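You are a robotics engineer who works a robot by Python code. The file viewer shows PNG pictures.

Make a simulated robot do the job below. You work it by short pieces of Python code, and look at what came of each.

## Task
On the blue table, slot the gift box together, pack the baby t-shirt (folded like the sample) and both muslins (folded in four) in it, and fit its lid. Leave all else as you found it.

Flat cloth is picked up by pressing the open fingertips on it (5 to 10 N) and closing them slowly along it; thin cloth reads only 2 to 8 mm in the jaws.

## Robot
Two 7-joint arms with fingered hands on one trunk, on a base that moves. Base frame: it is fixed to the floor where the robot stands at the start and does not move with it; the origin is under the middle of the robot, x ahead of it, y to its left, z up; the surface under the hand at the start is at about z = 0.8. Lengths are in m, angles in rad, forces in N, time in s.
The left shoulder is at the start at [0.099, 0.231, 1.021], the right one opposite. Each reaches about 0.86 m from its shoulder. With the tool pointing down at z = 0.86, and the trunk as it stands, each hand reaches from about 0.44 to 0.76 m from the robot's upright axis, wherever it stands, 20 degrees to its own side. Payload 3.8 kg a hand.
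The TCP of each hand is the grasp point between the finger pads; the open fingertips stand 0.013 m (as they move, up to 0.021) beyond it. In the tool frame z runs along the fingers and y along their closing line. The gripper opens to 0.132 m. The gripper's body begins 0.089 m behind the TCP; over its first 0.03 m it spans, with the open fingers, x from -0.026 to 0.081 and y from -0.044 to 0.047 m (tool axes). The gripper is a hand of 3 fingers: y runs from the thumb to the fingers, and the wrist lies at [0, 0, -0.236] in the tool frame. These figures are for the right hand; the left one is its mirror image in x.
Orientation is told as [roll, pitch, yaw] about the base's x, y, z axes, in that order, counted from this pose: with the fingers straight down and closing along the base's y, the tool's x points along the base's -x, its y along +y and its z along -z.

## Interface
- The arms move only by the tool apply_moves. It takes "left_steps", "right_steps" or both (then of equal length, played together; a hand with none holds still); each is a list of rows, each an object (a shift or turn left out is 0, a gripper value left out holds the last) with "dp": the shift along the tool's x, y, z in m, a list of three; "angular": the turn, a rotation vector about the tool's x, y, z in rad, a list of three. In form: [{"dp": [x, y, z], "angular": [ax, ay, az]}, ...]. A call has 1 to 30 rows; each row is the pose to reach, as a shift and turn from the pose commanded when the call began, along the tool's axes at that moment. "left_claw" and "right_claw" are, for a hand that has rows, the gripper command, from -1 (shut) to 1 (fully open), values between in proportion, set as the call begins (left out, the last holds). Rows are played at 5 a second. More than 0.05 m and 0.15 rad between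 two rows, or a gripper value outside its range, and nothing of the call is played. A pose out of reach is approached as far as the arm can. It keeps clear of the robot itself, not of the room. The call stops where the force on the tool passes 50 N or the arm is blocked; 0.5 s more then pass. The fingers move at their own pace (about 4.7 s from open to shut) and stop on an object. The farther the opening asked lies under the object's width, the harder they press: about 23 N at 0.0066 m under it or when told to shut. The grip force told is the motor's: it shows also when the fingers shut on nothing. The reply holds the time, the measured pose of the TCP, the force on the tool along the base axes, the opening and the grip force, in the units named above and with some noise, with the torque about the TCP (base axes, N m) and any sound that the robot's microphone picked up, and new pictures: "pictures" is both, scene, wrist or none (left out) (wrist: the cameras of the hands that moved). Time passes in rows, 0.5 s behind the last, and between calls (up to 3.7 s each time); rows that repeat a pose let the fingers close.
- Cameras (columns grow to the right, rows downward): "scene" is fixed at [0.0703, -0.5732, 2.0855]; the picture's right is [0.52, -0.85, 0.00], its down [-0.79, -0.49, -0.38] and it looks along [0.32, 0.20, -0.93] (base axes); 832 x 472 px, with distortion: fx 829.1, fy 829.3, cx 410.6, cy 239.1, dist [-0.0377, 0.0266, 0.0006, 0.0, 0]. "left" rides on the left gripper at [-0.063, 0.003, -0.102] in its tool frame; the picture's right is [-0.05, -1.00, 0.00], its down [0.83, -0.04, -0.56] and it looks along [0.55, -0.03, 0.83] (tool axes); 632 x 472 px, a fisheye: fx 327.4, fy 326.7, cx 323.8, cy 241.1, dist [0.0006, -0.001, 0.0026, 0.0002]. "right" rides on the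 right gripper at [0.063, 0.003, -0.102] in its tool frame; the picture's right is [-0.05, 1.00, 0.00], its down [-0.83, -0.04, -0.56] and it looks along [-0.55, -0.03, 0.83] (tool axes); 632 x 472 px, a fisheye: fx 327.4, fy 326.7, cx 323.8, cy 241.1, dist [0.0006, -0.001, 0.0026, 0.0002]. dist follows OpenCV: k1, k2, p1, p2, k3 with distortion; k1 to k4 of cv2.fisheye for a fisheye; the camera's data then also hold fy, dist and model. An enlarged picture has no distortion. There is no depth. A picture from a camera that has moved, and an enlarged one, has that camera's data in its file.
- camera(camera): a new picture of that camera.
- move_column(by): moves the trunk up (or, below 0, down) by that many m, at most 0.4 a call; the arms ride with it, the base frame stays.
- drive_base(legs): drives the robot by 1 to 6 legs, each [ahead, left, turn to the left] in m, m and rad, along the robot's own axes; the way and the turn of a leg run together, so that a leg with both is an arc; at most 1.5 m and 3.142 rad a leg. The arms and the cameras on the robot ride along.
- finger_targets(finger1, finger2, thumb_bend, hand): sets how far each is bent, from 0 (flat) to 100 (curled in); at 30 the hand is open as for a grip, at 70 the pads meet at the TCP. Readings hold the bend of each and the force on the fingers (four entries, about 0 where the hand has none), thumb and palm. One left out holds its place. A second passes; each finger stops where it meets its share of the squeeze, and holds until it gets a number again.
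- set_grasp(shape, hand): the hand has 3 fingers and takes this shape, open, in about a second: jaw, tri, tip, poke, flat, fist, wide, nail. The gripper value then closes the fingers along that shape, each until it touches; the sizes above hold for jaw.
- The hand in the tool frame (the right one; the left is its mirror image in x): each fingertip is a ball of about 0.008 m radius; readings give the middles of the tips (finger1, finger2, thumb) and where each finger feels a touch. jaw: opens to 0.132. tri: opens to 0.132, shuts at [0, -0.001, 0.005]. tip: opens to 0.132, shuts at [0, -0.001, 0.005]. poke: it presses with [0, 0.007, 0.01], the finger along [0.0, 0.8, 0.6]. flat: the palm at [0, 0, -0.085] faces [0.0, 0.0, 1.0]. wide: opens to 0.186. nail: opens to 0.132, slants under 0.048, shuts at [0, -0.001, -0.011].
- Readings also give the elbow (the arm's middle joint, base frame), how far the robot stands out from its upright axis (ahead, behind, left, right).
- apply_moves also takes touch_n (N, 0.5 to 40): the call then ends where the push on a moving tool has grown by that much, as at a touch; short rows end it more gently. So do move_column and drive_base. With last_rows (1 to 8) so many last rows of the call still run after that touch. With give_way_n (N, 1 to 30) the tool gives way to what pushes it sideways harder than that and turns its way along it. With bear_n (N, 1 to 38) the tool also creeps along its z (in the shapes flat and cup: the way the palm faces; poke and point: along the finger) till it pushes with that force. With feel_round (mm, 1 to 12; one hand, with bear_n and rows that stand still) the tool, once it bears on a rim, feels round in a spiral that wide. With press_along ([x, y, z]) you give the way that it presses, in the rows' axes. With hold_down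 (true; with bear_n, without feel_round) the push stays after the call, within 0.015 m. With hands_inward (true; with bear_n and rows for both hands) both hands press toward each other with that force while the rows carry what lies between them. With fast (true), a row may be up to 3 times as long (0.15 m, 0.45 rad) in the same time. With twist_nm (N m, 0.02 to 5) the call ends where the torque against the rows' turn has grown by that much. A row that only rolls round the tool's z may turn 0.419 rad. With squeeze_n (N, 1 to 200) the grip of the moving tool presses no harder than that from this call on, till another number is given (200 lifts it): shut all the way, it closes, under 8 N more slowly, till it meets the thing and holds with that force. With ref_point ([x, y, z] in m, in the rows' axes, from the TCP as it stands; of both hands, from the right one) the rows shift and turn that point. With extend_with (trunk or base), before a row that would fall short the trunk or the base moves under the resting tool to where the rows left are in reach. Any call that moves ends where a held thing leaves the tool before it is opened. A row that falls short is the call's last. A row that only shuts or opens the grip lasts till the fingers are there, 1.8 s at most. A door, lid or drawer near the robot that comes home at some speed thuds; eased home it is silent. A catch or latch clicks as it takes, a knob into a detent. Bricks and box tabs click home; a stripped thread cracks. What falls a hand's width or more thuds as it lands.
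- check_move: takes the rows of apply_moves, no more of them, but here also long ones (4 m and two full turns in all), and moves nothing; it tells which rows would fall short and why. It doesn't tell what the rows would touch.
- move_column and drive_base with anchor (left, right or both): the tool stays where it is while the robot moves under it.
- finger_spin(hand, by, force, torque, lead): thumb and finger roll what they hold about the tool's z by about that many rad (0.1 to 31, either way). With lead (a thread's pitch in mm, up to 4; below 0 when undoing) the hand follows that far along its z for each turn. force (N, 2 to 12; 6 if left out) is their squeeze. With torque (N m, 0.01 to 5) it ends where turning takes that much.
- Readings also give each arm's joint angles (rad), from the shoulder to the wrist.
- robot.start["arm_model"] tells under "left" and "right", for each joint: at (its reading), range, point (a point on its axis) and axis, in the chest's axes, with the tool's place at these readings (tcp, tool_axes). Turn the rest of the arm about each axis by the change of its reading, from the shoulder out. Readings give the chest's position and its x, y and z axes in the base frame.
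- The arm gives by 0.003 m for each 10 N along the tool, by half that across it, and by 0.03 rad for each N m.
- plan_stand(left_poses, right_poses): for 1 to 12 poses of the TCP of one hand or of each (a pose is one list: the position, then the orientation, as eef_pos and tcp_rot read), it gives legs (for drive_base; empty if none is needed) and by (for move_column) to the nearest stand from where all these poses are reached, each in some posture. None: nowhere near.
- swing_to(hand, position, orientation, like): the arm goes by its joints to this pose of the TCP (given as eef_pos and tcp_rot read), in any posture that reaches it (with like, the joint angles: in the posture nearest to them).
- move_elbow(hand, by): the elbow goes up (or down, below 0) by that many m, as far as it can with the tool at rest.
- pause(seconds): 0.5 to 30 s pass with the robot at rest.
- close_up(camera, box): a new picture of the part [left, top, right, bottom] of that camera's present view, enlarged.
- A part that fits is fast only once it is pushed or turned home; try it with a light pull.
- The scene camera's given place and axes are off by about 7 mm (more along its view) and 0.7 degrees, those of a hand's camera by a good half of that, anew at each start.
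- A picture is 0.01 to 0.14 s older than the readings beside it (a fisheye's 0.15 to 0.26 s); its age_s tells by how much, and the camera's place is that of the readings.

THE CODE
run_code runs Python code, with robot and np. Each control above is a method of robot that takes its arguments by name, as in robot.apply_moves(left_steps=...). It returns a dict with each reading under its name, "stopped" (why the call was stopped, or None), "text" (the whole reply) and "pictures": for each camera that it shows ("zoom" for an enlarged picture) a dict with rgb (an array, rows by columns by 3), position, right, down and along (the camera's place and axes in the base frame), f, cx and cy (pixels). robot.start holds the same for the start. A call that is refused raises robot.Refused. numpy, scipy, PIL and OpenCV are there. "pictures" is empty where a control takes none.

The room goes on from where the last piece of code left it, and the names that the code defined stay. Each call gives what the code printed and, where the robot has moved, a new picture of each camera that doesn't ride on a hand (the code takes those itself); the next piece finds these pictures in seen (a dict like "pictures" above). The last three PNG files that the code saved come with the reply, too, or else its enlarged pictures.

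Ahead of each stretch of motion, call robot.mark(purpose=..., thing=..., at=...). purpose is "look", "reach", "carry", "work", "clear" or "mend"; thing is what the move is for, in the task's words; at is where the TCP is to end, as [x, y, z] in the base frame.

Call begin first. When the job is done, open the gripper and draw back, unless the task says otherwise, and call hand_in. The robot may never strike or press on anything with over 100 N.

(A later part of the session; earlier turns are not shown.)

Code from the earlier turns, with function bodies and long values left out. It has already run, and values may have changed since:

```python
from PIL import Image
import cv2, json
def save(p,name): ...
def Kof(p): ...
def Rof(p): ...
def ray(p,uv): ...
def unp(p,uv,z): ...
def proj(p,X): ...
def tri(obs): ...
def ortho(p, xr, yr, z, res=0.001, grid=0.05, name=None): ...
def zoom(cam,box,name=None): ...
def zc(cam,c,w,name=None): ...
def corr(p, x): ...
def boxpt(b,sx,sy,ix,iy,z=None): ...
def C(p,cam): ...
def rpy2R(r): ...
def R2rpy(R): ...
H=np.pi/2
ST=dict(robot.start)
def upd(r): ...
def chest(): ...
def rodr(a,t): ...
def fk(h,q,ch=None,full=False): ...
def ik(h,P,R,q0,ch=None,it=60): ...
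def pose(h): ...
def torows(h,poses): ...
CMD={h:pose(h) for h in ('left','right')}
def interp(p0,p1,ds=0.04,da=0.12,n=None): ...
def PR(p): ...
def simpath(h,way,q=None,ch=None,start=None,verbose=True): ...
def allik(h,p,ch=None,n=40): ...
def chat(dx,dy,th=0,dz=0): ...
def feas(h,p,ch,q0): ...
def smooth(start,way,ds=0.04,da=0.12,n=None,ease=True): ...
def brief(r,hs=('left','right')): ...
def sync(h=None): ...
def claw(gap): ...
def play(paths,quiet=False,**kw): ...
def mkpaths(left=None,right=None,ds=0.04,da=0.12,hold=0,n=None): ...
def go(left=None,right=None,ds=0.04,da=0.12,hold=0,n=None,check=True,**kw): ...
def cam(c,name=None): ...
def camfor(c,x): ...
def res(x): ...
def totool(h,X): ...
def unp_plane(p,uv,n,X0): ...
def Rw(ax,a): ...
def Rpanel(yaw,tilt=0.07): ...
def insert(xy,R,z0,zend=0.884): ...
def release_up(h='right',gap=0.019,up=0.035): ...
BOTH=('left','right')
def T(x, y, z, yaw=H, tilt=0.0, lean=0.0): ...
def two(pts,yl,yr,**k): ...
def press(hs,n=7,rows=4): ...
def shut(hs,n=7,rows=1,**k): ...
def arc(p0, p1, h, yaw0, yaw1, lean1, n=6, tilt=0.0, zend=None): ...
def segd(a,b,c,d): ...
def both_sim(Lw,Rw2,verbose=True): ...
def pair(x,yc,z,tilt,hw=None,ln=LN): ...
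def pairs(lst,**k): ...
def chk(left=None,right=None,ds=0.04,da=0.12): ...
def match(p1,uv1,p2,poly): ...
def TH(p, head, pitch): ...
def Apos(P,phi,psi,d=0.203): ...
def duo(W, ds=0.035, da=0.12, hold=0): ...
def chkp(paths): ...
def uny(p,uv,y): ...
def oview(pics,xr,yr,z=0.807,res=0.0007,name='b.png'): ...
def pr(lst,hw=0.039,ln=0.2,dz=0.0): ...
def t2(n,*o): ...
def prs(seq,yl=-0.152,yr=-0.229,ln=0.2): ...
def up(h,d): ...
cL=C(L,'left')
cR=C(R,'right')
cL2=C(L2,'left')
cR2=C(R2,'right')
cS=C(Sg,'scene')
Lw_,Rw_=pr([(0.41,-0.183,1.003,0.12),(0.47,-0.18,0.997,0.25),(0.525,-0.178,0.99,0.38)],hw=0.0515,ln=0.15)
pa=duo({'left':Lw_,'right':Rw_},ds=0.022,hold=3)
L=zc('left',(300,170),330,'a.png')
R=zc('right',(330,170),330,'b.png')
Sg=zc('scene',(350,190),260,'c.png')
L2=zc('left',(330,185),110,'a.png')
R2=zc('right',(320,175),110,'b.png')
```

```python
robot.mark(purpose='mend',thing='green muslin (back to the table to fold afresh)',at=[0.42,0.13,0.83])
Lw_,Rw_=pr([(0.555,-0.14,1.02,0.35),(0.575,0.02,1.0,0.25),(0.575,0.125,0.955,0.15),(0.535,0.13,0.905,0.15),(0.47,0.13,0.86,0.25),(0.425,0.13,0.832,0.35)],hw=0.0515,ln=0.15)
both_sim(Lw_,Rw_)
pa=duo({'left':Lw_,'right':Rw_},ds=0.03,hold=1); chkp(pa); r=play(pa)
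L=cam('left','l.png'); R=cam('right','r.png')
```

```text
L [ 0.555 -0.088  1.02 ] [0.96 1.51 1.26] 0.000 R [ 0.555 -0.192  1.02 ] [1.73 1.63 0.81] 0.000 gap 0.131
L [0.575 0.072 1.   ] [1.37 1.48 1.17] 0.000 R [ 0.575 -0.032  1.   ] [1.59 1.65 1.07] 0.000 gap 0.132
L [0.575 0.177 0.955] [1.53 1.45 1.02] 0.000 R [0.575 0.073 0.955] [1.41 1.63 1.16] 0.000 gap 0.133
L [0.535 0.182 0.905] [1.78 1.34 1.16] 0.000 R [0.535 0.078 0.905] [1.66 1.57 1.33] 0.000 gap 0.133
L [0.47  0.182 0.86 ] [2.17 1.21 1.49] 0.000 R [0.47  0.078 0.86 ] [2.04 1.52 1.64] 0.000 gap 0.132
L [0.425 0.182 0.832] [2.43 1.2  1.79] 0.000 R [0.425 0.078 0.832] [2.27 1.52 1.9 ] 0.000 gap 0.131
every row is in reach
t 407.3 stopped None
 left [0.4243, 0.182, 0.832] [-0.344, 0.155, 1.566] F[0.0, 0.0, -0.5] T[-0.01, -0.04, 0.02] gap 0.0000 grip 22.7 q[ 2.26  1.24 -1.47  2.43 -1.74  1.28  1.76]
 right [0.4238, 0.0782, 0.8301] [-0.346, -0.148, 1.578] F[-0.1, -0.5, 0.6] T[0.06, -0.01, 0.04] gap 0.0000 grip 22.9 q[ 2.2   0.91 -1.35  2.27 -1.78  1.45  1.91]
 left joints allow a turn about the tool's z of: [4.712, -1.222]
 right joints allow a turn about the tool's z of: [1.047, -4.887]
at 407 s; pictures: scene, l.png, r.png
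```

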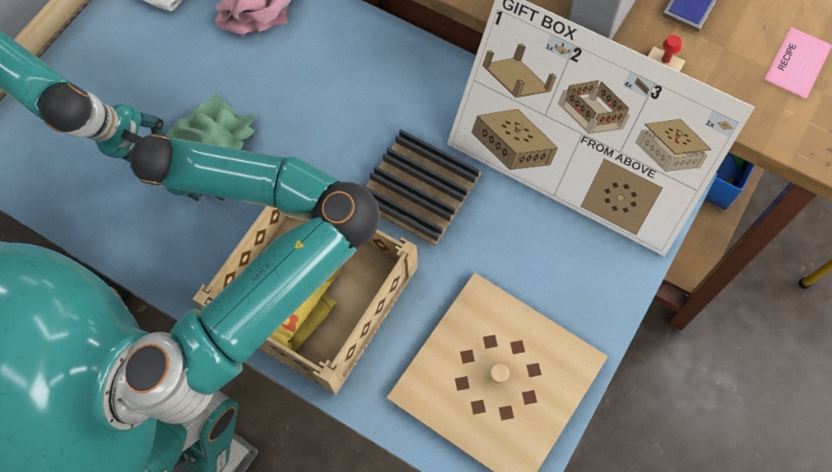

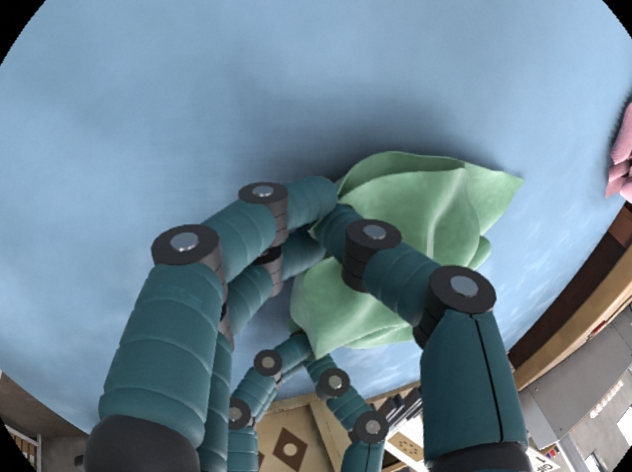

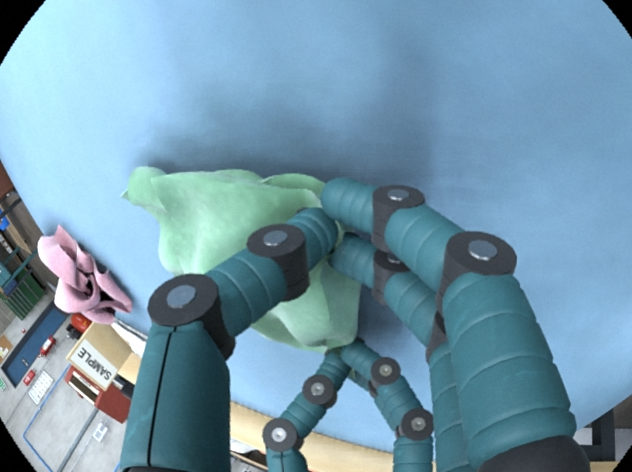

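```python
r=play({h:[up(h,(0,0,0.001*i)) for i in range(1,6)] for h in BOTH},left_claw=claw(0.034),right_claw=claw(0.027),quiet=True)
pa=duo({'left':[up('left',(-0.008,0.003,0.035)),T(0.46,0.27,0.95,H,0.2,-0.4)],'right':[up('right',(-0.008,0,0.035)),T(0.50,0.11,0.93,1.9,0.1,0.1)]},ds=0.025,hold=2); chkp(pa); r=play(pa)
L=zc('left',(380,190),300,'a.png'); R=zc('right',(330,190),300,'b.png'); Sg=zc('scene',(205,130),200,'c.png')
```

```text
t 411.2 stopped None
 left [0.4593, 0.2709, 0.9508] [-0.204, 0.405, 1.567] F[0.1, -0.5, -0.4] T[0.04, 0.0, 0.02] gap 0.0347 grip 0.0 q[ 2.26  1.66 -1.28  2.13 -1.12  1.26  1.04]
 right [0.4985, 0.1091, 0.929] [-0.127, -0.065, 1.902] F[-0.1, -0.5, 0.1] T[0.06, -0.02, 0.01] gap 0.0290 grip 0.0 q[ 2.31  0.77 -1.21  1.63 -1.38  1.63  1.08]
 left joints allow a turn about the tool's z of: [4.014, -1.92]
 right joints allow a turn about the tool's z of: [1.92, -4.014]
at 411 s; pictures: scene, a.png, b.png, c.png
```

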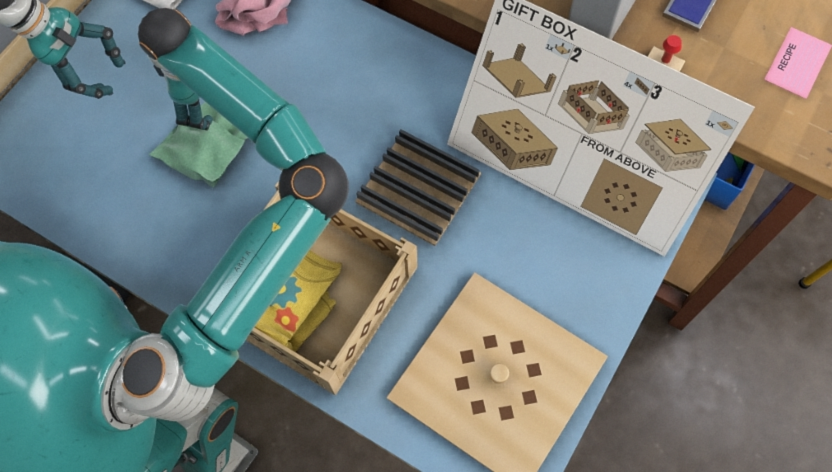

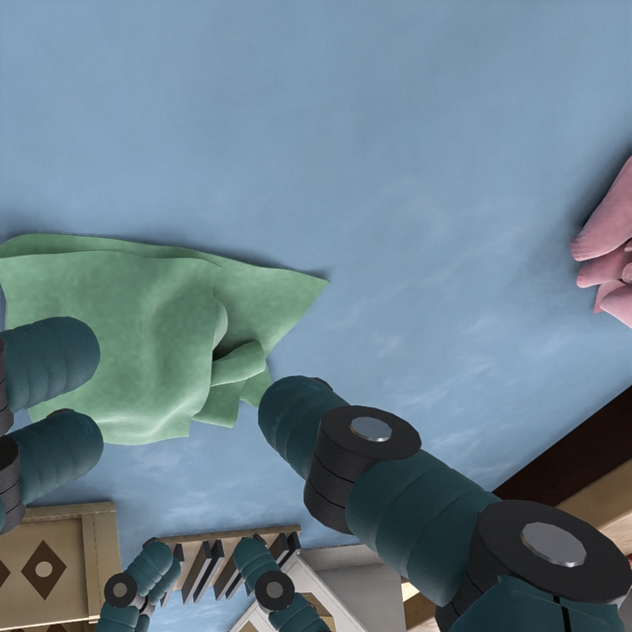

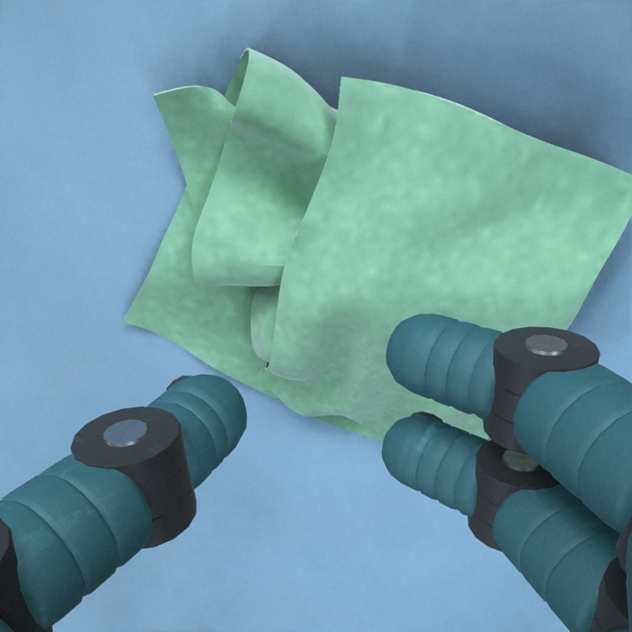

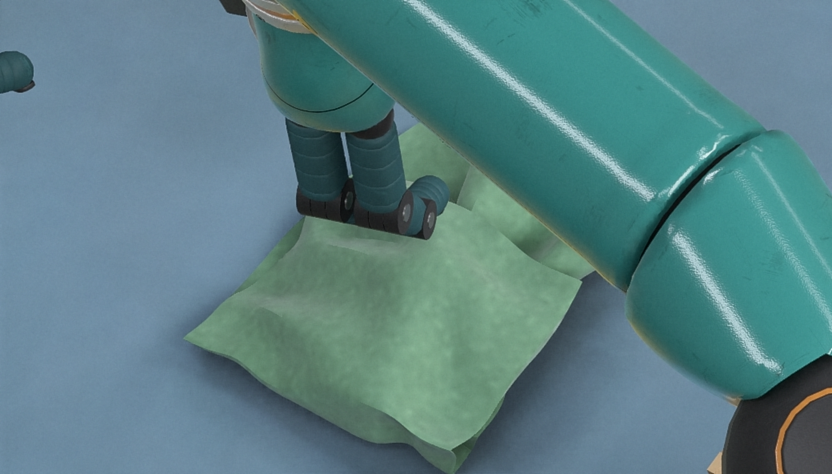

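```python
cL=C(L,'left'); cR=C(R,'right'); cS=C(Sg,'scene')
Bc=t2('corner',(cL,(329,281)),(cR,(124,322)))
print(unp(cL,[(329,281),(220,257),(270,355)],0.805),unp(cR,[(124,322),(230,377),(187,185)],0.805))
t2('end2',(cL,(235,427)),(cR,(155,94)))
t2('loop',(cL,(262,343)),(cR,(200,283)))
t2('topfold',(cL,(188,436)),(cR,(341,78)),(cS,(582,281)))
oview([cL,cR],(0.40,0.62),(0.02,0.24),z=0.806,res=0.0004,name='c.png')
```

```text
corner [0.575 0.179 0.81 ] [0.0008 0.0008]
[[0.5775 0.1738 0.805 ]
 [0.5132 0.1902 0.805 ]
 [0.5604 0.1146 0.805 ]] [[0.5772 0.1826 0.805 ]
 [0.5265 0.1946 0.805 ]
 [0.5585 0.1166 0.805 ]]
end2 [0.551 0.08  0.837] [0.0125 0.0125]
loop [0.544 0.145 0.822] [0.0008 0.0008]
topfold [0.512 0.064 0.828] [0.0008 0.0013 0.0006]
at 411 s; pictures: c.png
```

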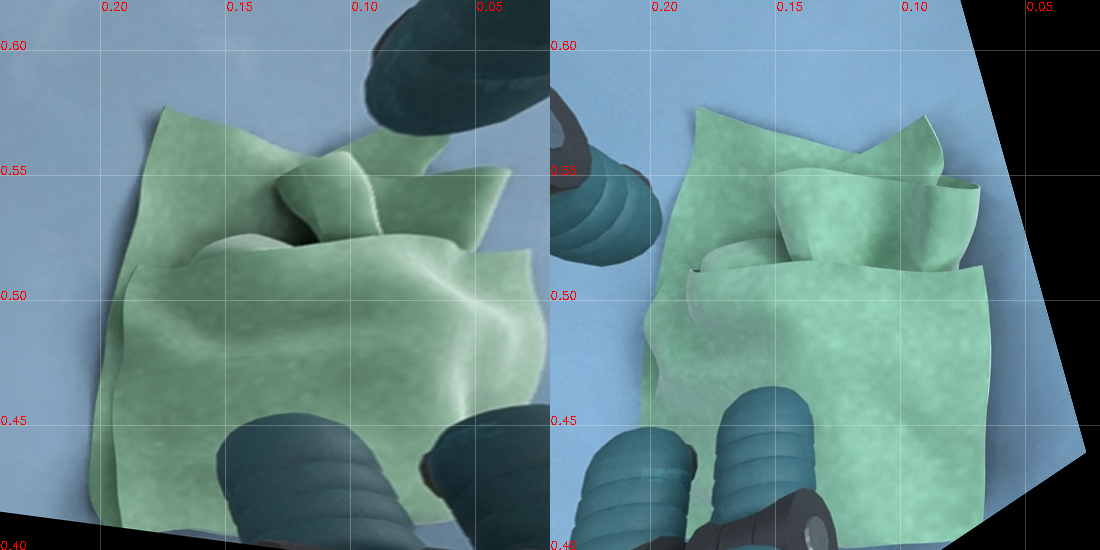

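```python
robot.mark(purpose='reach',thing='green muslin (free corner)',at=[0.543,0.175,0.816])
yw=H-0.05
pa=duo({'left':[T(0.46,0.32,0.96,H,0.2,-0.55),T(0.46,0.34,0.965,H,0.2,-0.62),T(0.46,0.35,0.97,H,0.2,-0.65)],'right':[T(0.55,0.168,0.87,yw+0.1,0.02,0.05),T(0.553,0.174,0.826,yw,0.0,0.02),T(0.543,0.175,0.821,yw,0.0,0.02)]},ds=0.02,hold=1); chkp(pa); r=play(pa)
R=zc('right',(320,210),260,'b.png'); L=zc('left',(400,240),160,'a.png')
```

```text
t 413.1 stopped None
 left [0.46, 0.3512, 0.9703] [-0.204, 0.651, 1.567] F[0.1, -0.2, -0.7] T[-0.05, -0.01, 0.0] gap 0.0347 grip 0.1 q[ 2.13  1.94 -1.28  1.98 -0.78  1.19  0.58]
 right [0.5417, 0.1751, 0.8196] [0.0, -0.023, 1.518] F[-0.3, -0.2, 0.4] T[0.02, -0.05, 0.01] gap 0.0290 grip 0.1 q[ 2.23  0.44 -1.35  1.18 -1.46  1.57  1.28]
 left joints allow a turn about the tool's z of: [3.491, -2.269]
 right joints allow a turn about the tool's z of: [1.745, -4.189]
at 413 s; pictures: scene, b.png, a.png
```

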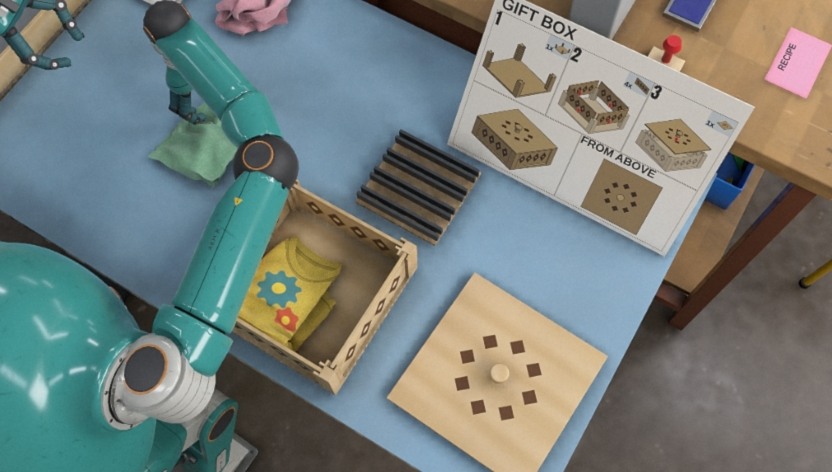

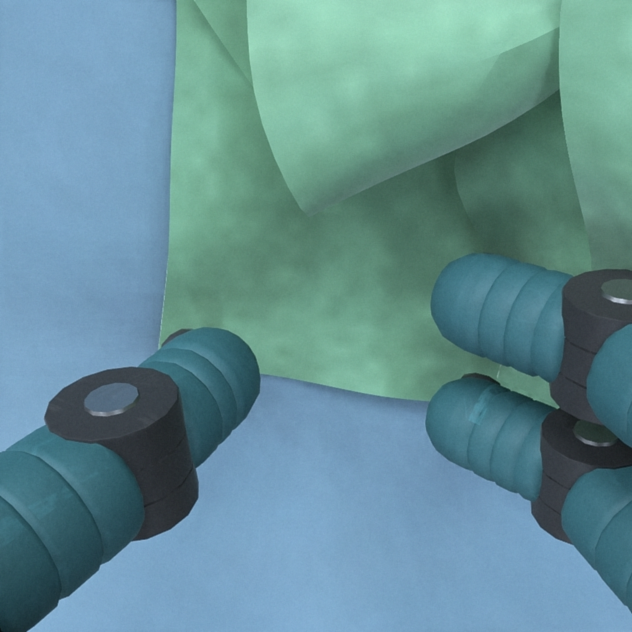

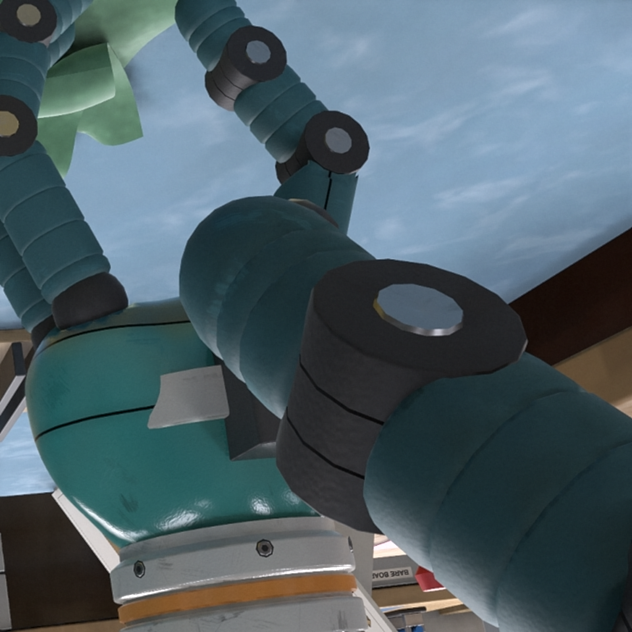

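```python
cR=C(R,'right'); P,R_=pose('right'); tips=np.array(ST['right_fingertips'])@R_.T+P; print(np.round(tips,4))
im=ortho(cR,(0.50,0.59),(0.13,0.21),0.806,res=0.00015,grid=0.01)
for t in tips:
    cv2.circle(im,(int((0.21-t[1])/0.00015),int((0.59-t[0])/0.00015)),8,(255,0,0),2)
Image.fromarray(im).save('c.png'); L=zc('left',(335,170),100,'a.png')
```

```text
[[0.519  0.1646 0.8147]
 [0.5209 0.1887 0.8151]
 [0.5651 0.1747 0.8149]]
at 413 s; pictures: c.png, a.png
```

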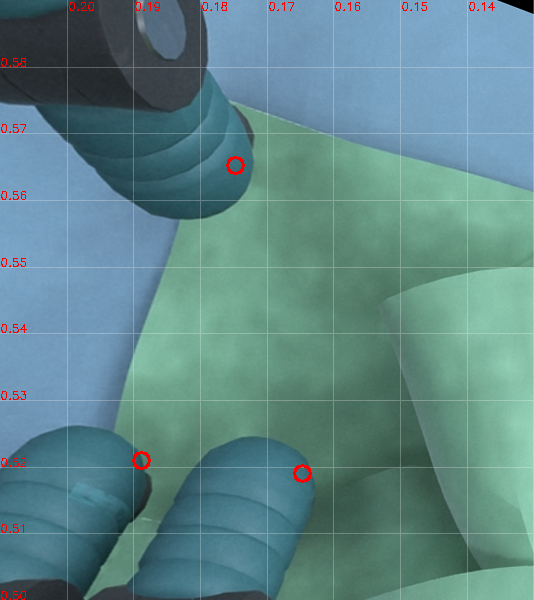

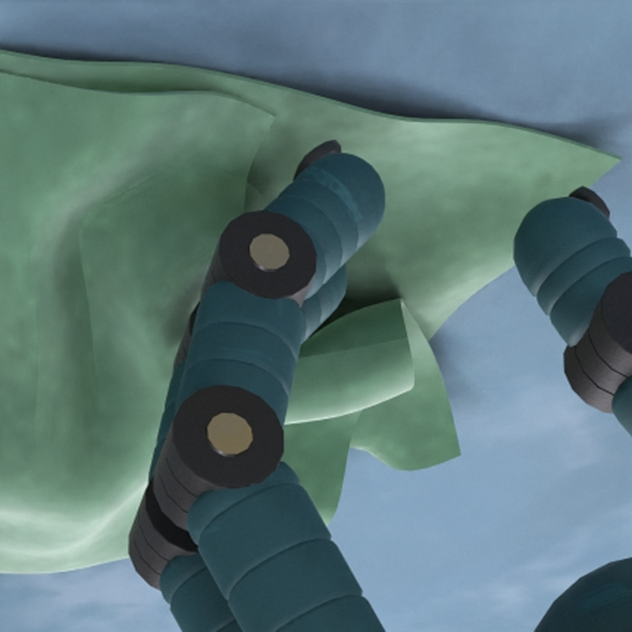

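```python
sync('right'); r=press(['right'],n=7,rows=3)
r=shut(['right'],n=7,rows=4)
R0=zc('right',(320,210),260,'a.png')
CMD['right']=(CMD['right'][0]-np.array([0,0,0.002]),CMD['right'][1])
robot.mark(purpose='work',thing='green muslin (lift by a corner to shake it out)',at=[0.5,0.1,1.2])
r=go(right=[T(0.538,0.172,0.885,yw,0.05,0.05)],ds=0.015,hold=1)
R=zc('right',(320,210),300,'b.png'); L=zc('left',(320,200),200,'c.png')
```

```text
t 414.2 stopped None
 right [0.5418, 0.175, 0.814] [0.0, -0.023, 1.518] F[-0.8, -1.2, 6.9] T[0.04, 0.01, 0.0] gap 0.0290 grip 0.1 q[ 2.22  0.44 -1.36  1.18 -1.46  1.56  1.28]
 right joints allow a turn about the tool's z of: [1.745, -4.189]
t 417.2 stopped None
 right [0.5417, 0.1755, 0.8138] [0.0, -0.023, 1.52] F[0.3, -0.7, 6.6] T[-0.01, -0.02, 0.02] gap 0.0000 grip 23.2 q[ 2.22  0.44 -1.36  1.18 -1.46  1.56  1.28]
 right joints allow a turn about the tool's z of: [1.745, -4.189]
t 418.8 stopped None
 right [0.5385, 0.1721, 0.8843] [-0.042, -0.051, 1.522] F[-0.4, -0.5, 0.2] T[0.07, -0.08, 0.01] gap 0.0000 grip 23.1 q[ 2.31  0.49 -1.3   1.23 -1.42  1.62  1.31]
 right joints allow a turn about the tool's z of: [1.745, -4.189]
at 419 s; pictures: scene, a.png, b.png, c.png
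```

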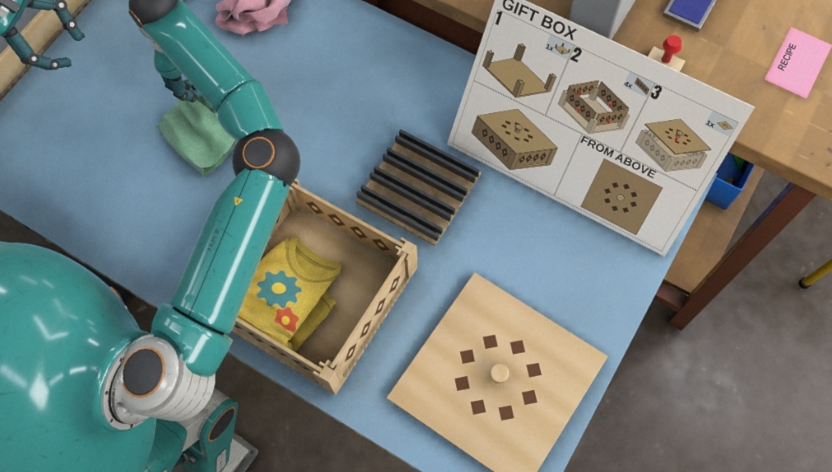

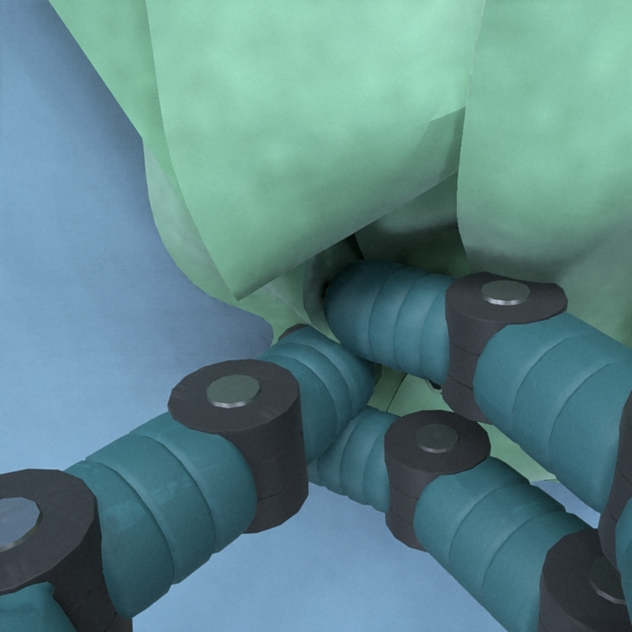

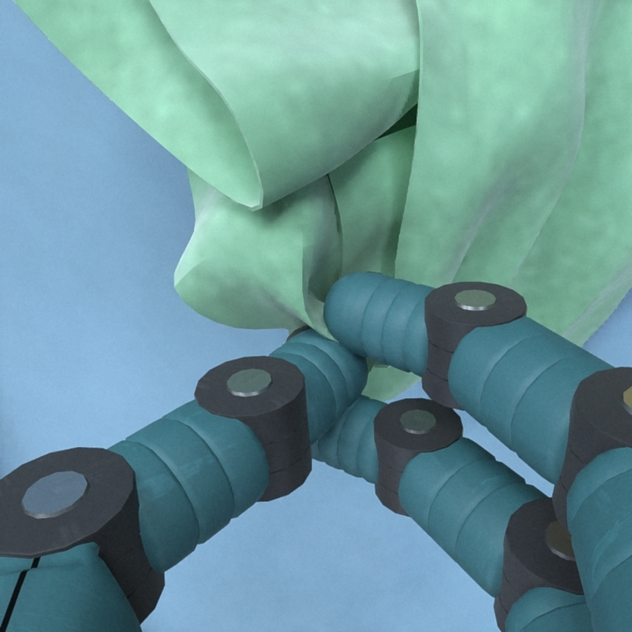

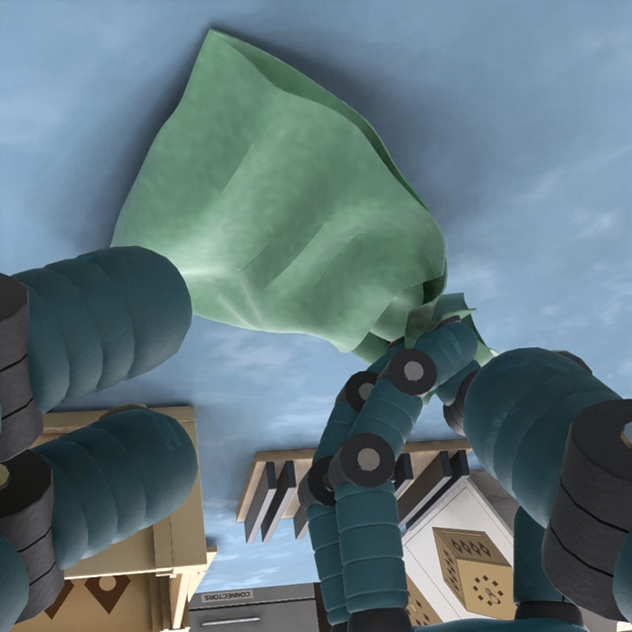

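```python
pa=duo({'right':[T(0.50,0.16,0.97,yw,0.1,0.1),T(0.48,0.13,1.10,yw,0.3,0.2),T(0.50,0.09,1.215,H,0.45,0.3)],'left':[T(0.46,0.35,0.975,H,0.2,-0.75),T(0.47,0.34,0.985,H,0.15,-0.95),T(0.485,0.32,0.995,H,0.1,-1.15)]},ds=0.035,hold=4); chkp(pa); r=play(pa)
L=cam('left','l.png'); R=cam('right','r.png')
```

```text
t 422.0 stopped None
 right [0.5003, 0.0908, 1.2137] [-0.448, -0.291, 1.574] F[-0.4, -0.5, 0.2] T[0.05, -0.03, 0.03] gap 0.0000 grip 22.9 q[ 2.74  0.82 -1.03  1.31 -1.39  1.83  1.3 ]
 left [0.4852, 0.321, 0.9949] [-0.103, 1.154, 1.571] F[0.2, -0.2, -0.7] T[-0.12, 0.01, -0.01] gap 0.0347 grip 0.0 q[ 2.01  1.86 -1.39  1.79 -0.2   1.1   0.14]
 left joints allow a turn about the tool's z of: [3.142, -2.793]
 right joints allow a turn about the tool's z of: [1.745, -4.189]
at 423 s; pictures: scene, l.png, r.png
```

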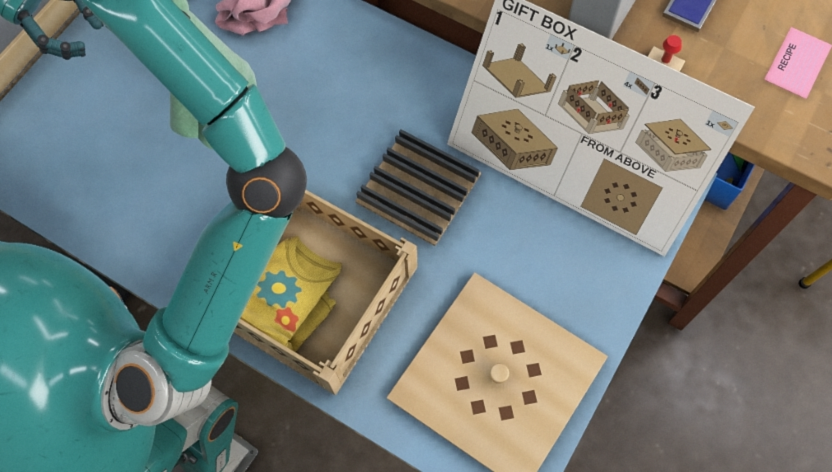

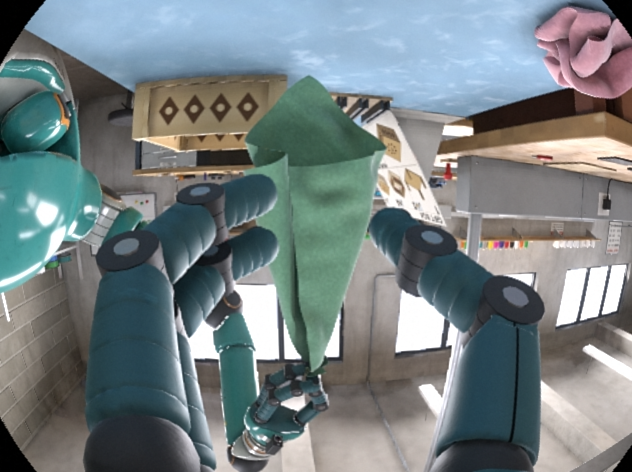

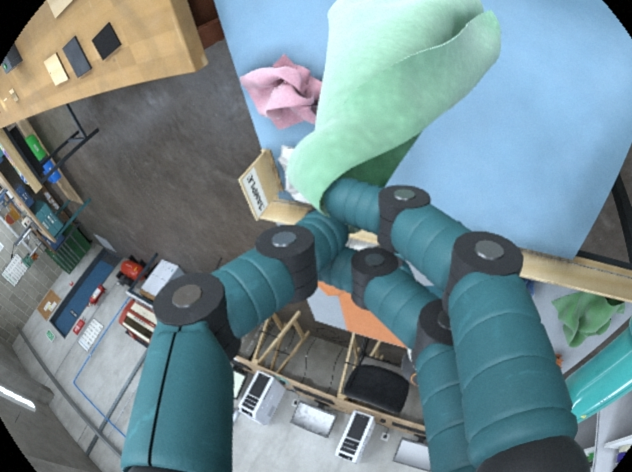

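```python
Lz=zc('left',(312,190),220,'a.png'); Rz=zc('right',(400,100),260,'b.png'); Sg=zc('scene',(205,80),220,'c.png')
```

```text
at 428 s; pictures: a.png, b.png, c.png
```

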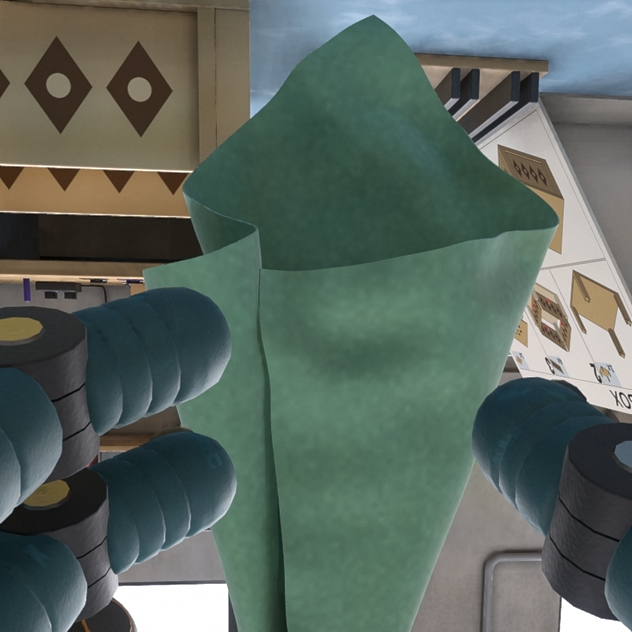

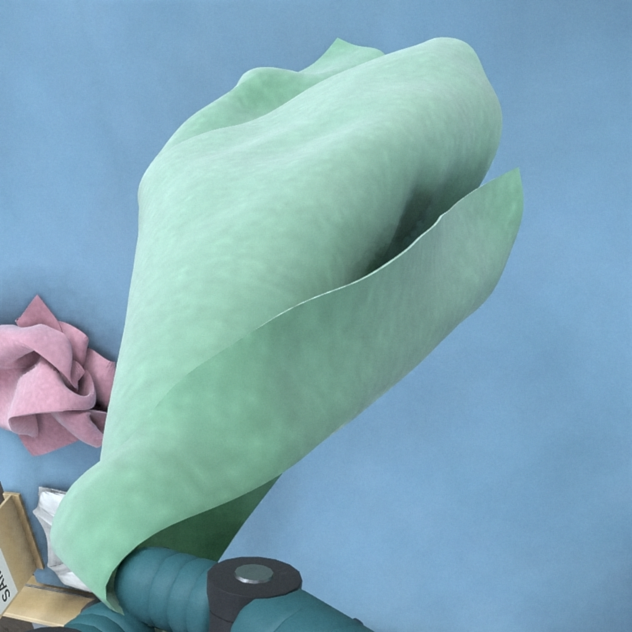

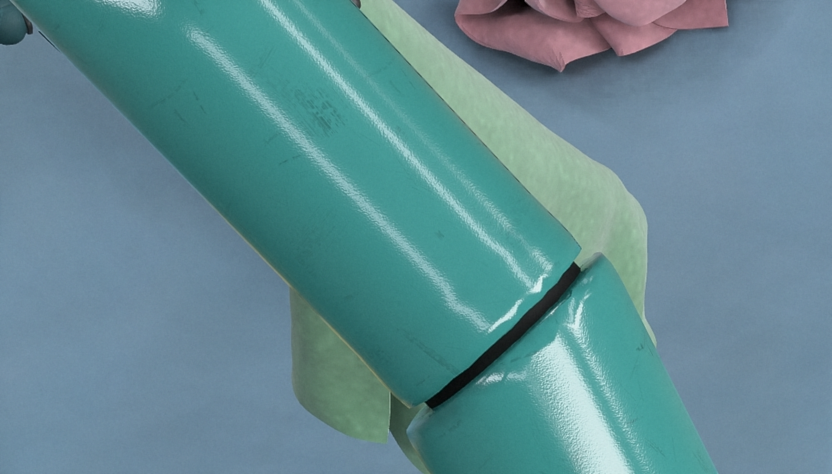

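```python
cL=C(Lz,'left'); cR=C(Rz,'right'); cS=C(Sg,'scene'); Pp=pose('right')[0]
C1=t2('C1',(cL,(143,269)),(cR,(519,168))); t2('C1',(cL,(143,269)),(cR,(519,168)),(cS,(388,443))); print(np.linalg.norm(C1-Pp))
Ob=t2('bottom',(cL,(374,15)),(cR,(337,38))); print(np.linalg.norm(Ob-Pp))
t2('foldnear',(cL,(184,188)),(cR,(455,38)))
t2('foldfar',(cL,(557,222)),(cR,(140,190)))
t2('C1fold',(cL,(258,230)),(cR,(500,280)))
for y in (0.06,0.08,0.10,0.12,0.14):
    X=uny(cL,[(260,268),(143,269),(258,228),(400,255),(500,235)],y); print(y,np.round(X,3).tolist(),np.round(np.linalg.norm(X-Pp,axis=1),3),np.round(proj(cR,X[:3])).tolist())
```

```text
C1 [0.43  0.071 0.961] [0.0045 0.0045]
C1 [0.432 0.07  0.961] [0.0065 0.0027 0.0041]
0.26349077880834587
bottom [0.525 0.032 0.846] [0. 0.]
0.3734867007809461
foldnear [0.454 0.035 0.924] [0.0136 0.0136]
foldfar [0.604 0.066 0.937] [0.0005 0.0005]
C1fold [0.45  0.112 0.95 ] [0.0219 0.0219]
0.06 [[0.473, 0.06, 0.959], [0.424, 0.06, 0.96], [0.473, 0.06, 0.942], [0.535, 0.06, 0.952], [0.579, 0.06, 0.943]] [0.258 0.266 0.275 0.265 0.284] [[414.0, 146.0], [563.0, 126.0], [420.0, 136.0]]
0.08 [[0.473, 0.08, 0.96], [0.426, 0.08, 0.961], [0.473, 0.08, 0.944], [0.531, 0.08, 0.954], [0.574, 0.08, 0.945]] [0.255 0.263 0.271 0.262 0.279] [[404.0, 208.0], [534.0, 196.0], [410.0, 197.0]]
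0.1 [[0.473, 0.1, 0.961], [0.429, 0.1, 0.962], [0.472, 0.1, 0.946], [0.528, 0.1, 0.955], [0.568, 0.1, 0.947]] [0.254 0.261 0.269 0.26  0.276] [[395.0, 263.0], [509.0, 257.0], [400.0, 252.0]]
0.12 [[0.473, 0.12, 0.962], [0.431, 0.12, 0.963], [0.472, 0.12, 0.948], [0.524, 0.12, 0.957], [0.562, 0.12, 0.949]] [0.255 0.261 0.269 0.26  0.274] [[387.0, 312.0], [487.0, 310.0], [392.0, 301.0]]
0.14 [[0.473, 0.14, 0.963], [0.433, 0.14, 0.964], [0.472, 0.14, 0.95], [0.521, 0.14, 0.958], [0.556, 0.14, 0.951]] [0.257 0.263 0.27  0.261 0.274] [[379.0, 357.0], [467.0, 357.0], [384.0, 346.0]]
at 428 s; pictures: none, as the robot has not moved
```

```python
l1=[(519,168),(470,192),(440,218),(380,268),(300,305),(230,348),(160,405)]; l2=[(519,168),(521,225),(485,300),(430,350),(350,420),(280,478),(200,515),(150,537),(110,580)]
for uv in [(160,335),(180,410),(210,525),(240,628)]:
    a=match(cL,uv,cR,l1); b=match(cL,uv,cR,l2); print(uv,np.round(a[0],3),round(a[1],4),np.round(a[2]),np.round(b[0],3),round(b[1],4),np.round(b[2]))
for uv in [(170,263),(200,256),(230,243),(256,230)]:
    a=match(cL,uv,cR,l1); b=match(cL,uv,cR,l2); print('bottom',uv,np.round(a[0],3),round(a[1],4),np.round(a[2]),np.round(b[0],3),round(b[1],4),np.round(b[2]))
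a=zc('right',(440,70),130,'a.png'); b=zc('left',(310,360),110,'b.png'); c=zc('right',(350,170),130,'c.png')
```

```text
(160, 335) [0.433 0.066 0.988] 0.0026 [519. 168.] [0.432 0.077 0.988] 0.0001 [520. 207.]
(180, 410) [0.438 0.059 1.021] 0.0001 [519. 168.] [0.438 0.059 1.021] 0.0 [519. 170.]
(210, 525) [0.45  0.051 1.075] 0.0 [478. 188.] [0.452 0.095 1.064] 0.0 [430. 350.]
(240, 628) [0.463 0.049 1.126] 0.0 [403. 249.] [0.463 0.088 1.111] 0.0001 [378. 396.]
bottom (170, 263) [0.436 0.072 0.958] 0.0001 [511. 172.] [0.441 0.127 0.962] 0.0001 [457. 326.]
bottom (200, 256) [0.449 0.078 0.956] 0.0001 [470. 192.] [0.452 0.141 0.96 ] 0.0002 [424. 355.]
bottom (230, 243) [0.461 0.089 0.951] 0.0001 [432. 225.] [0.463 0.154 0.956] 0.0002 [397. 379.]
bottom (256, 230) [0.471 0.099 0.947] 0.0001 [403. 249.] [0.471 0.166 0.953] 0.0002 [375. 398.]
at 428 s; pictures: a.png, b.png, c.png
```

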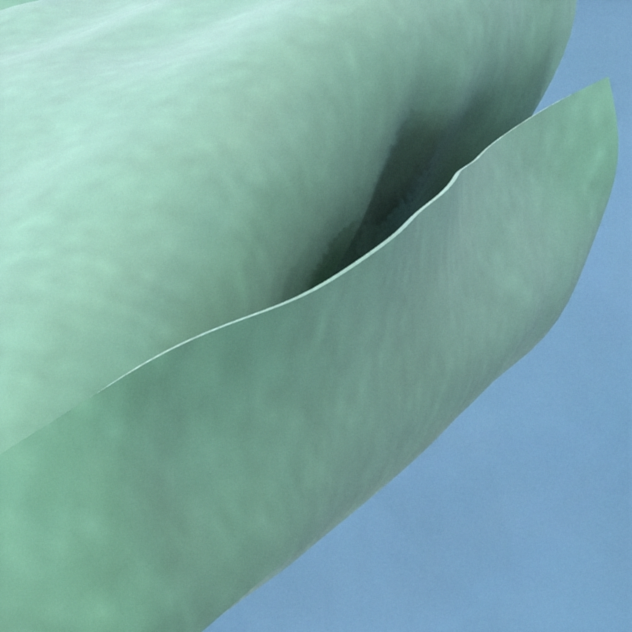

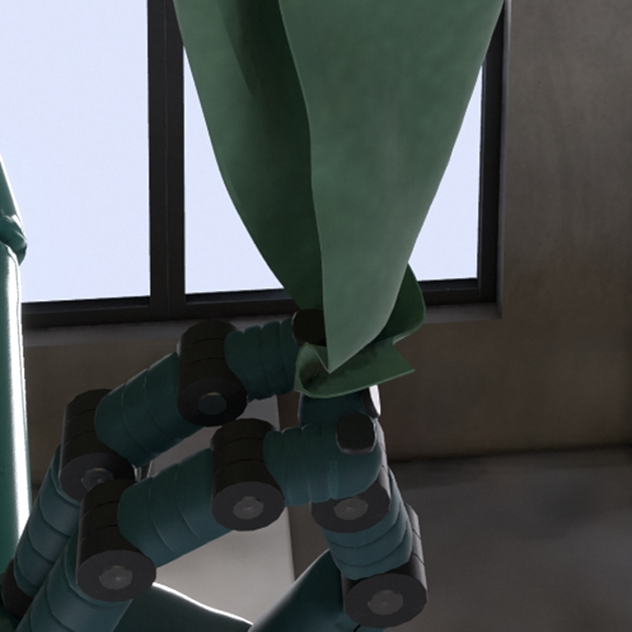

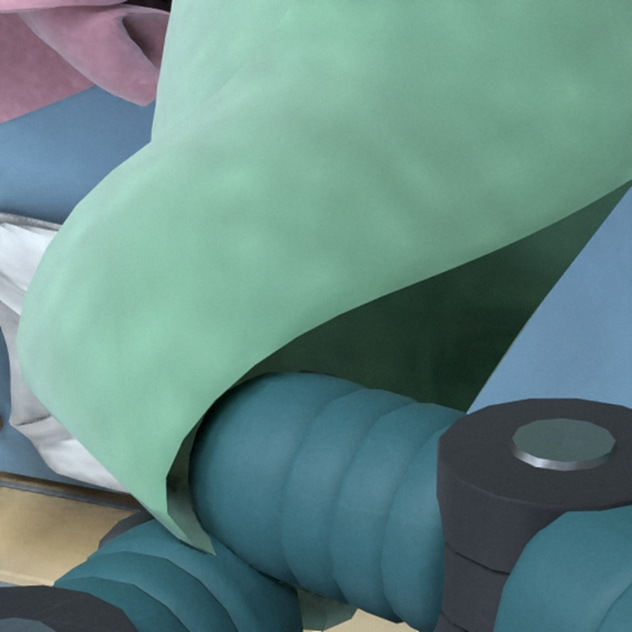

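```python
robot.mark(purpose='reach',thing='green muslin (second corner)',at=[0.55,0.26,0.99])
sync()
Rw_=[T(0.50-0.02*s,0.09-0.02*s,1.215,H+3.2*s,0.45-0.15*s,0.3-0.05*s) for s in np.linspace(0,1,5)[1:]]
Lw_=[T(0.485+0.05*s,0.32-0.04*s,0.995,H,0.1-0.05*s,-1.15) for s in np.linspace(0,1,5)[1:]]
pa=duo({'left':Lw_,'right':Rw_},da=0.13,hold=4); print(chkp(pa)); r=play(pa)
L=cam('left','l.png'); R=cam('right','r.png')
```

```text
Traceback (most recent call last):
  File "code191", line 5, in <module>
    pa=duo({'left':Lw_,'right':Rw_},da=0.13,hold=4); print(chkp(pa)); r=play(pa)
                                                           ~~~~^^^^
  File "code127", line 20, in chkp
    if 'fall short' in t: raise RuntimeError(t)
                          ^^^^^^^^^^^^^^^^^^^^^
RuntimeError: right hand would fall short: row 25, 26, 27, 28, 29 (row 25: joint 1, 7 at its end (1 is at the shoulder); short by 0.002 m and 1.274 rad; another posture of the arm reaches the last pose; with extend_with the robot looks for a place from which the rows are in reach)
left fingertips at the last pose, as now bent (base frame): [[0.509, 0.279, 0.981], [0.509, 0.269, 1.003], [0.56, 0.277, 0.994]]
right fingertips at the last pose, as now bent (base frame): [[0.487, 0.083, 1.215], [0.478, 0.059, 1.209], [0.478, 0.071, 1.212]]
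at 428 s; pictures: scene
```

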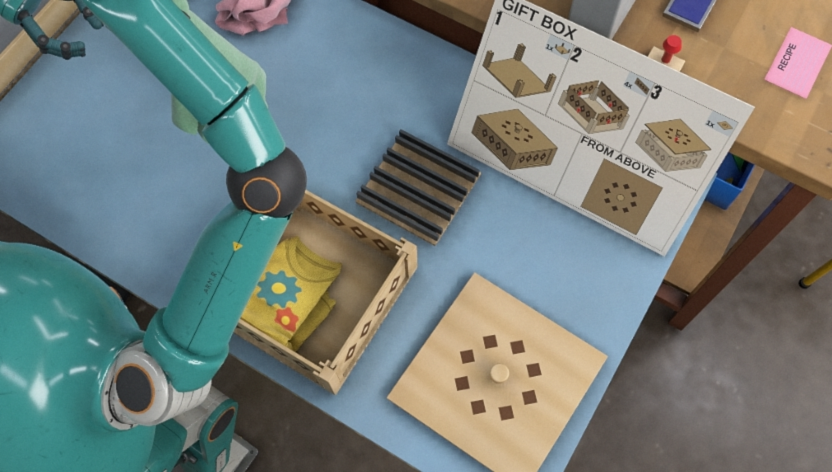

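```python
Rw_=[T(0.50-0.02*s,0.09-0.02*s,1.215,H+3.05*s,0.45-0.1*s,0.3) for s in np.linspace(0,1,5)[1:]]
pa=duo({'left':Lw_,'right':Rw_},da=0.13,hold=4); print(chkp(pa)); r=play(pa)
L=cam('left','l.png'); R=cam('right','r.png')
```

```text
28
t 433.4 stopped None
 left [0.5346, 0.2791, 0.9947] [-0.047, 1.147, 1.569] F[0.1, -0.2, -0.3] T[-0.07, 0.01, 0.0] gap 0.0347 grip 0.0 q[ 2.1   1.64 -1.45  1.62 -0.24  1.12  0.2 ]
 right [0.4804, 0.0703, 1.2148] [0.321, 0.332, -1.665] F[-0.3, -0.3, 0.3] T[0.02, 0.0, -0.07] gap 0.0000 grip 23.1 q[ 2.69  0.83 -0.9   1.3  -1.36  1.94 -1.73]
 left joints allow a turn about the tool's z of: [3.316, -2.967]
 right joints allow a turn about the tool's z of: [4.712, -1.222]
at 434 s; pictures: scene, l.png, r.png
```

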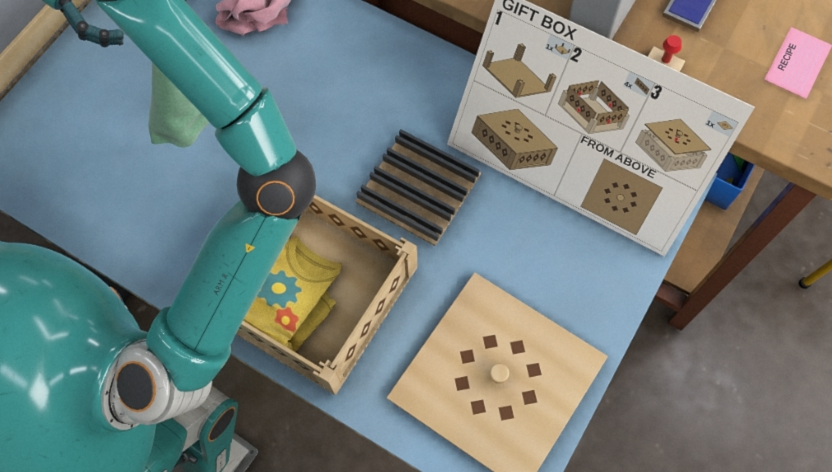

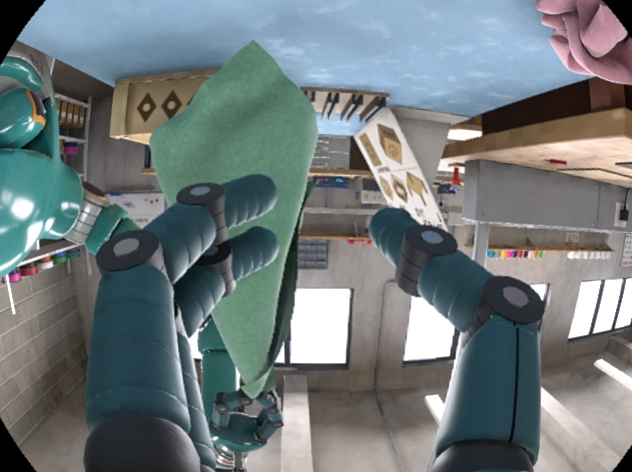

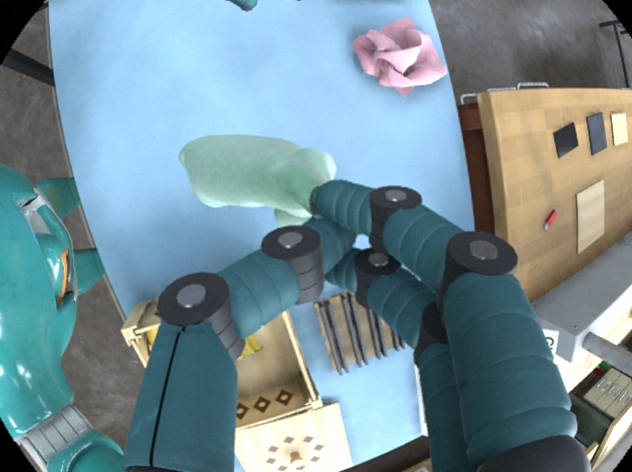

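```python
Lz=zc('left',(290,220),230,'a.png'); Rz=zc('right',(265,185),200,'b.png'); Sg=zc('scene',(190,100),200,'c.png')
```

```text
at 437 s; pictures: a.png, b.png, c.png
```

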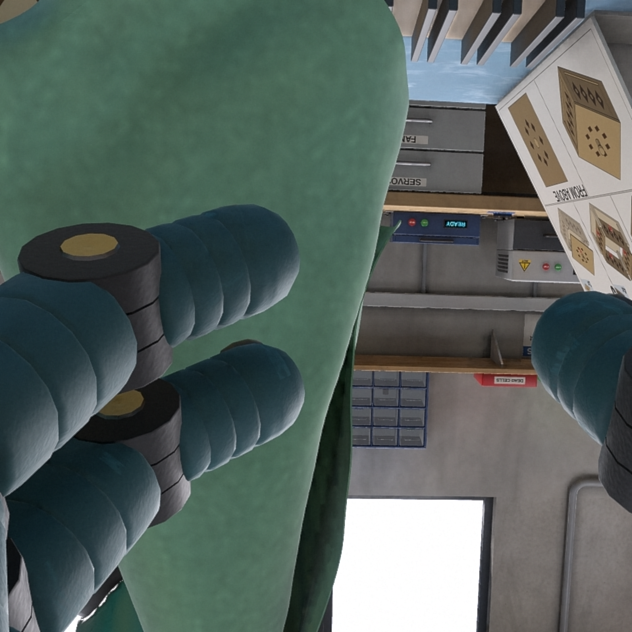

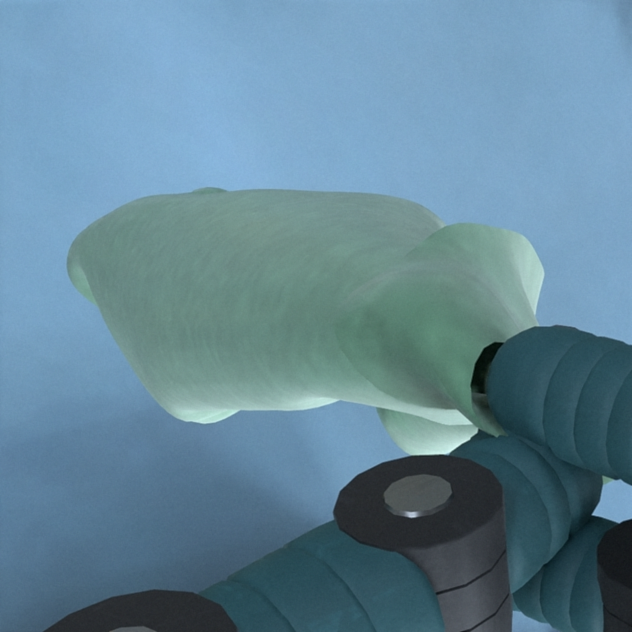

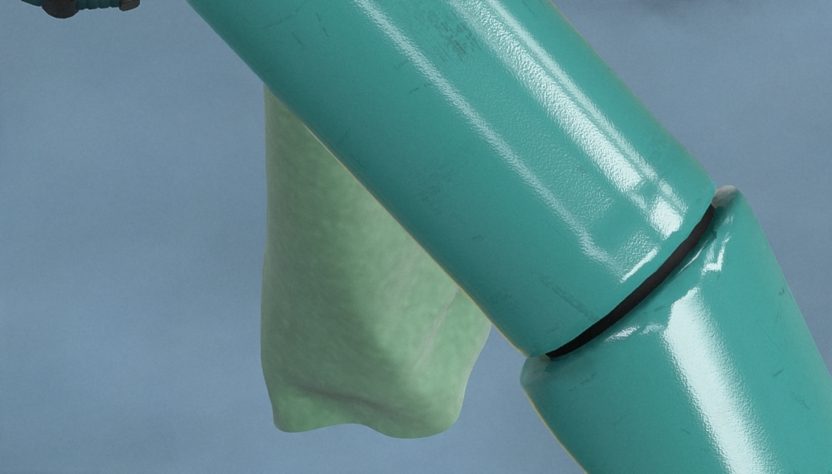

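```python
cL=C(Lz,'left'); cR=C(Rz,'right'); cS=C(Sg,'scene'); Pp=pose('right')[0]
t2('C1?',(cL,(392,226)),(cR,(608,482)))
for y in (0.0,0.02,0.04,0.06,0.08):
    X=uny(cL,[(392,226),(352,370),(345,520)],y); print(y,np.round(X,3).tolist(),np.round(np.linalg.norm(X-Pp,axis=1),3),np.round(proj(cR,X)).tolist())
print(match(cL,(407,70),cR,[(380,195),(430,208),(447,227),(480,260)]))
print(unp(cR,[(410,450),(380,410),(200,420),(70,260),(430,208)],0.95))
```

```text
C1? [ 0.555 -0.011  0.979] [0.0163 0.0163]
0.0 [[0.539, 0.0, 0.974], [0.521, 0.0, 1.044], [0.519, 0.0, 1.12]] [0.258 0.189 0.124] [[525.0, 476.0], [538.0, 532.0], [623.0, 608.0]]
0.02 [[0.538, 0.02, 0.974], [0.521, 0.02, 1.041], [0.52, 0.02, 1.113]] [0.253 0.186 0.12 ] [[511.0, 431.0], [521.0, 474.0], [597.0, 530.0]]
0.04 [[0.537, 0.04, 0.974], [0.522, 0.04, 1.037], [0.52, 0.04, 1.106]] [0.249 0.185 0.119] [[498.0, 385.0], [504.0, 416.0], [571.0, 452.0]]
0.06 [[0.537, 0.06, 0.975], [0.522, 0.06, 1.034], [0.52, 0.06, 1.099]] [0.247 0.186 0.122] [[484.0, 336.0], [487.0, 357.0], [545.0, 376.0]]
0.08 [[0.536, 0.08, 0.975], [0.522, 0.08, 1.031], [0.52, 0.08, 1.092]] [0.246 0.189 0.129] [[469.0, 286.0], [470.0, 296.0], [520.0, 299.0]]
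(array([0.5382, 0.1137, 0.9247]), 0.00011134400082507926, array([426.5517, 207.1034]))
[[0.4991 0.02   0.95  ]
 [0.4918 0.0399 0.95  ]
 [0.4227 0.0565 0.95  ]
 [0.3985 0.1255 0.95  ]
 [0.5341 0.1122 0.95  ]]
at 437 s; pictures: none, as the robot has not moved
```

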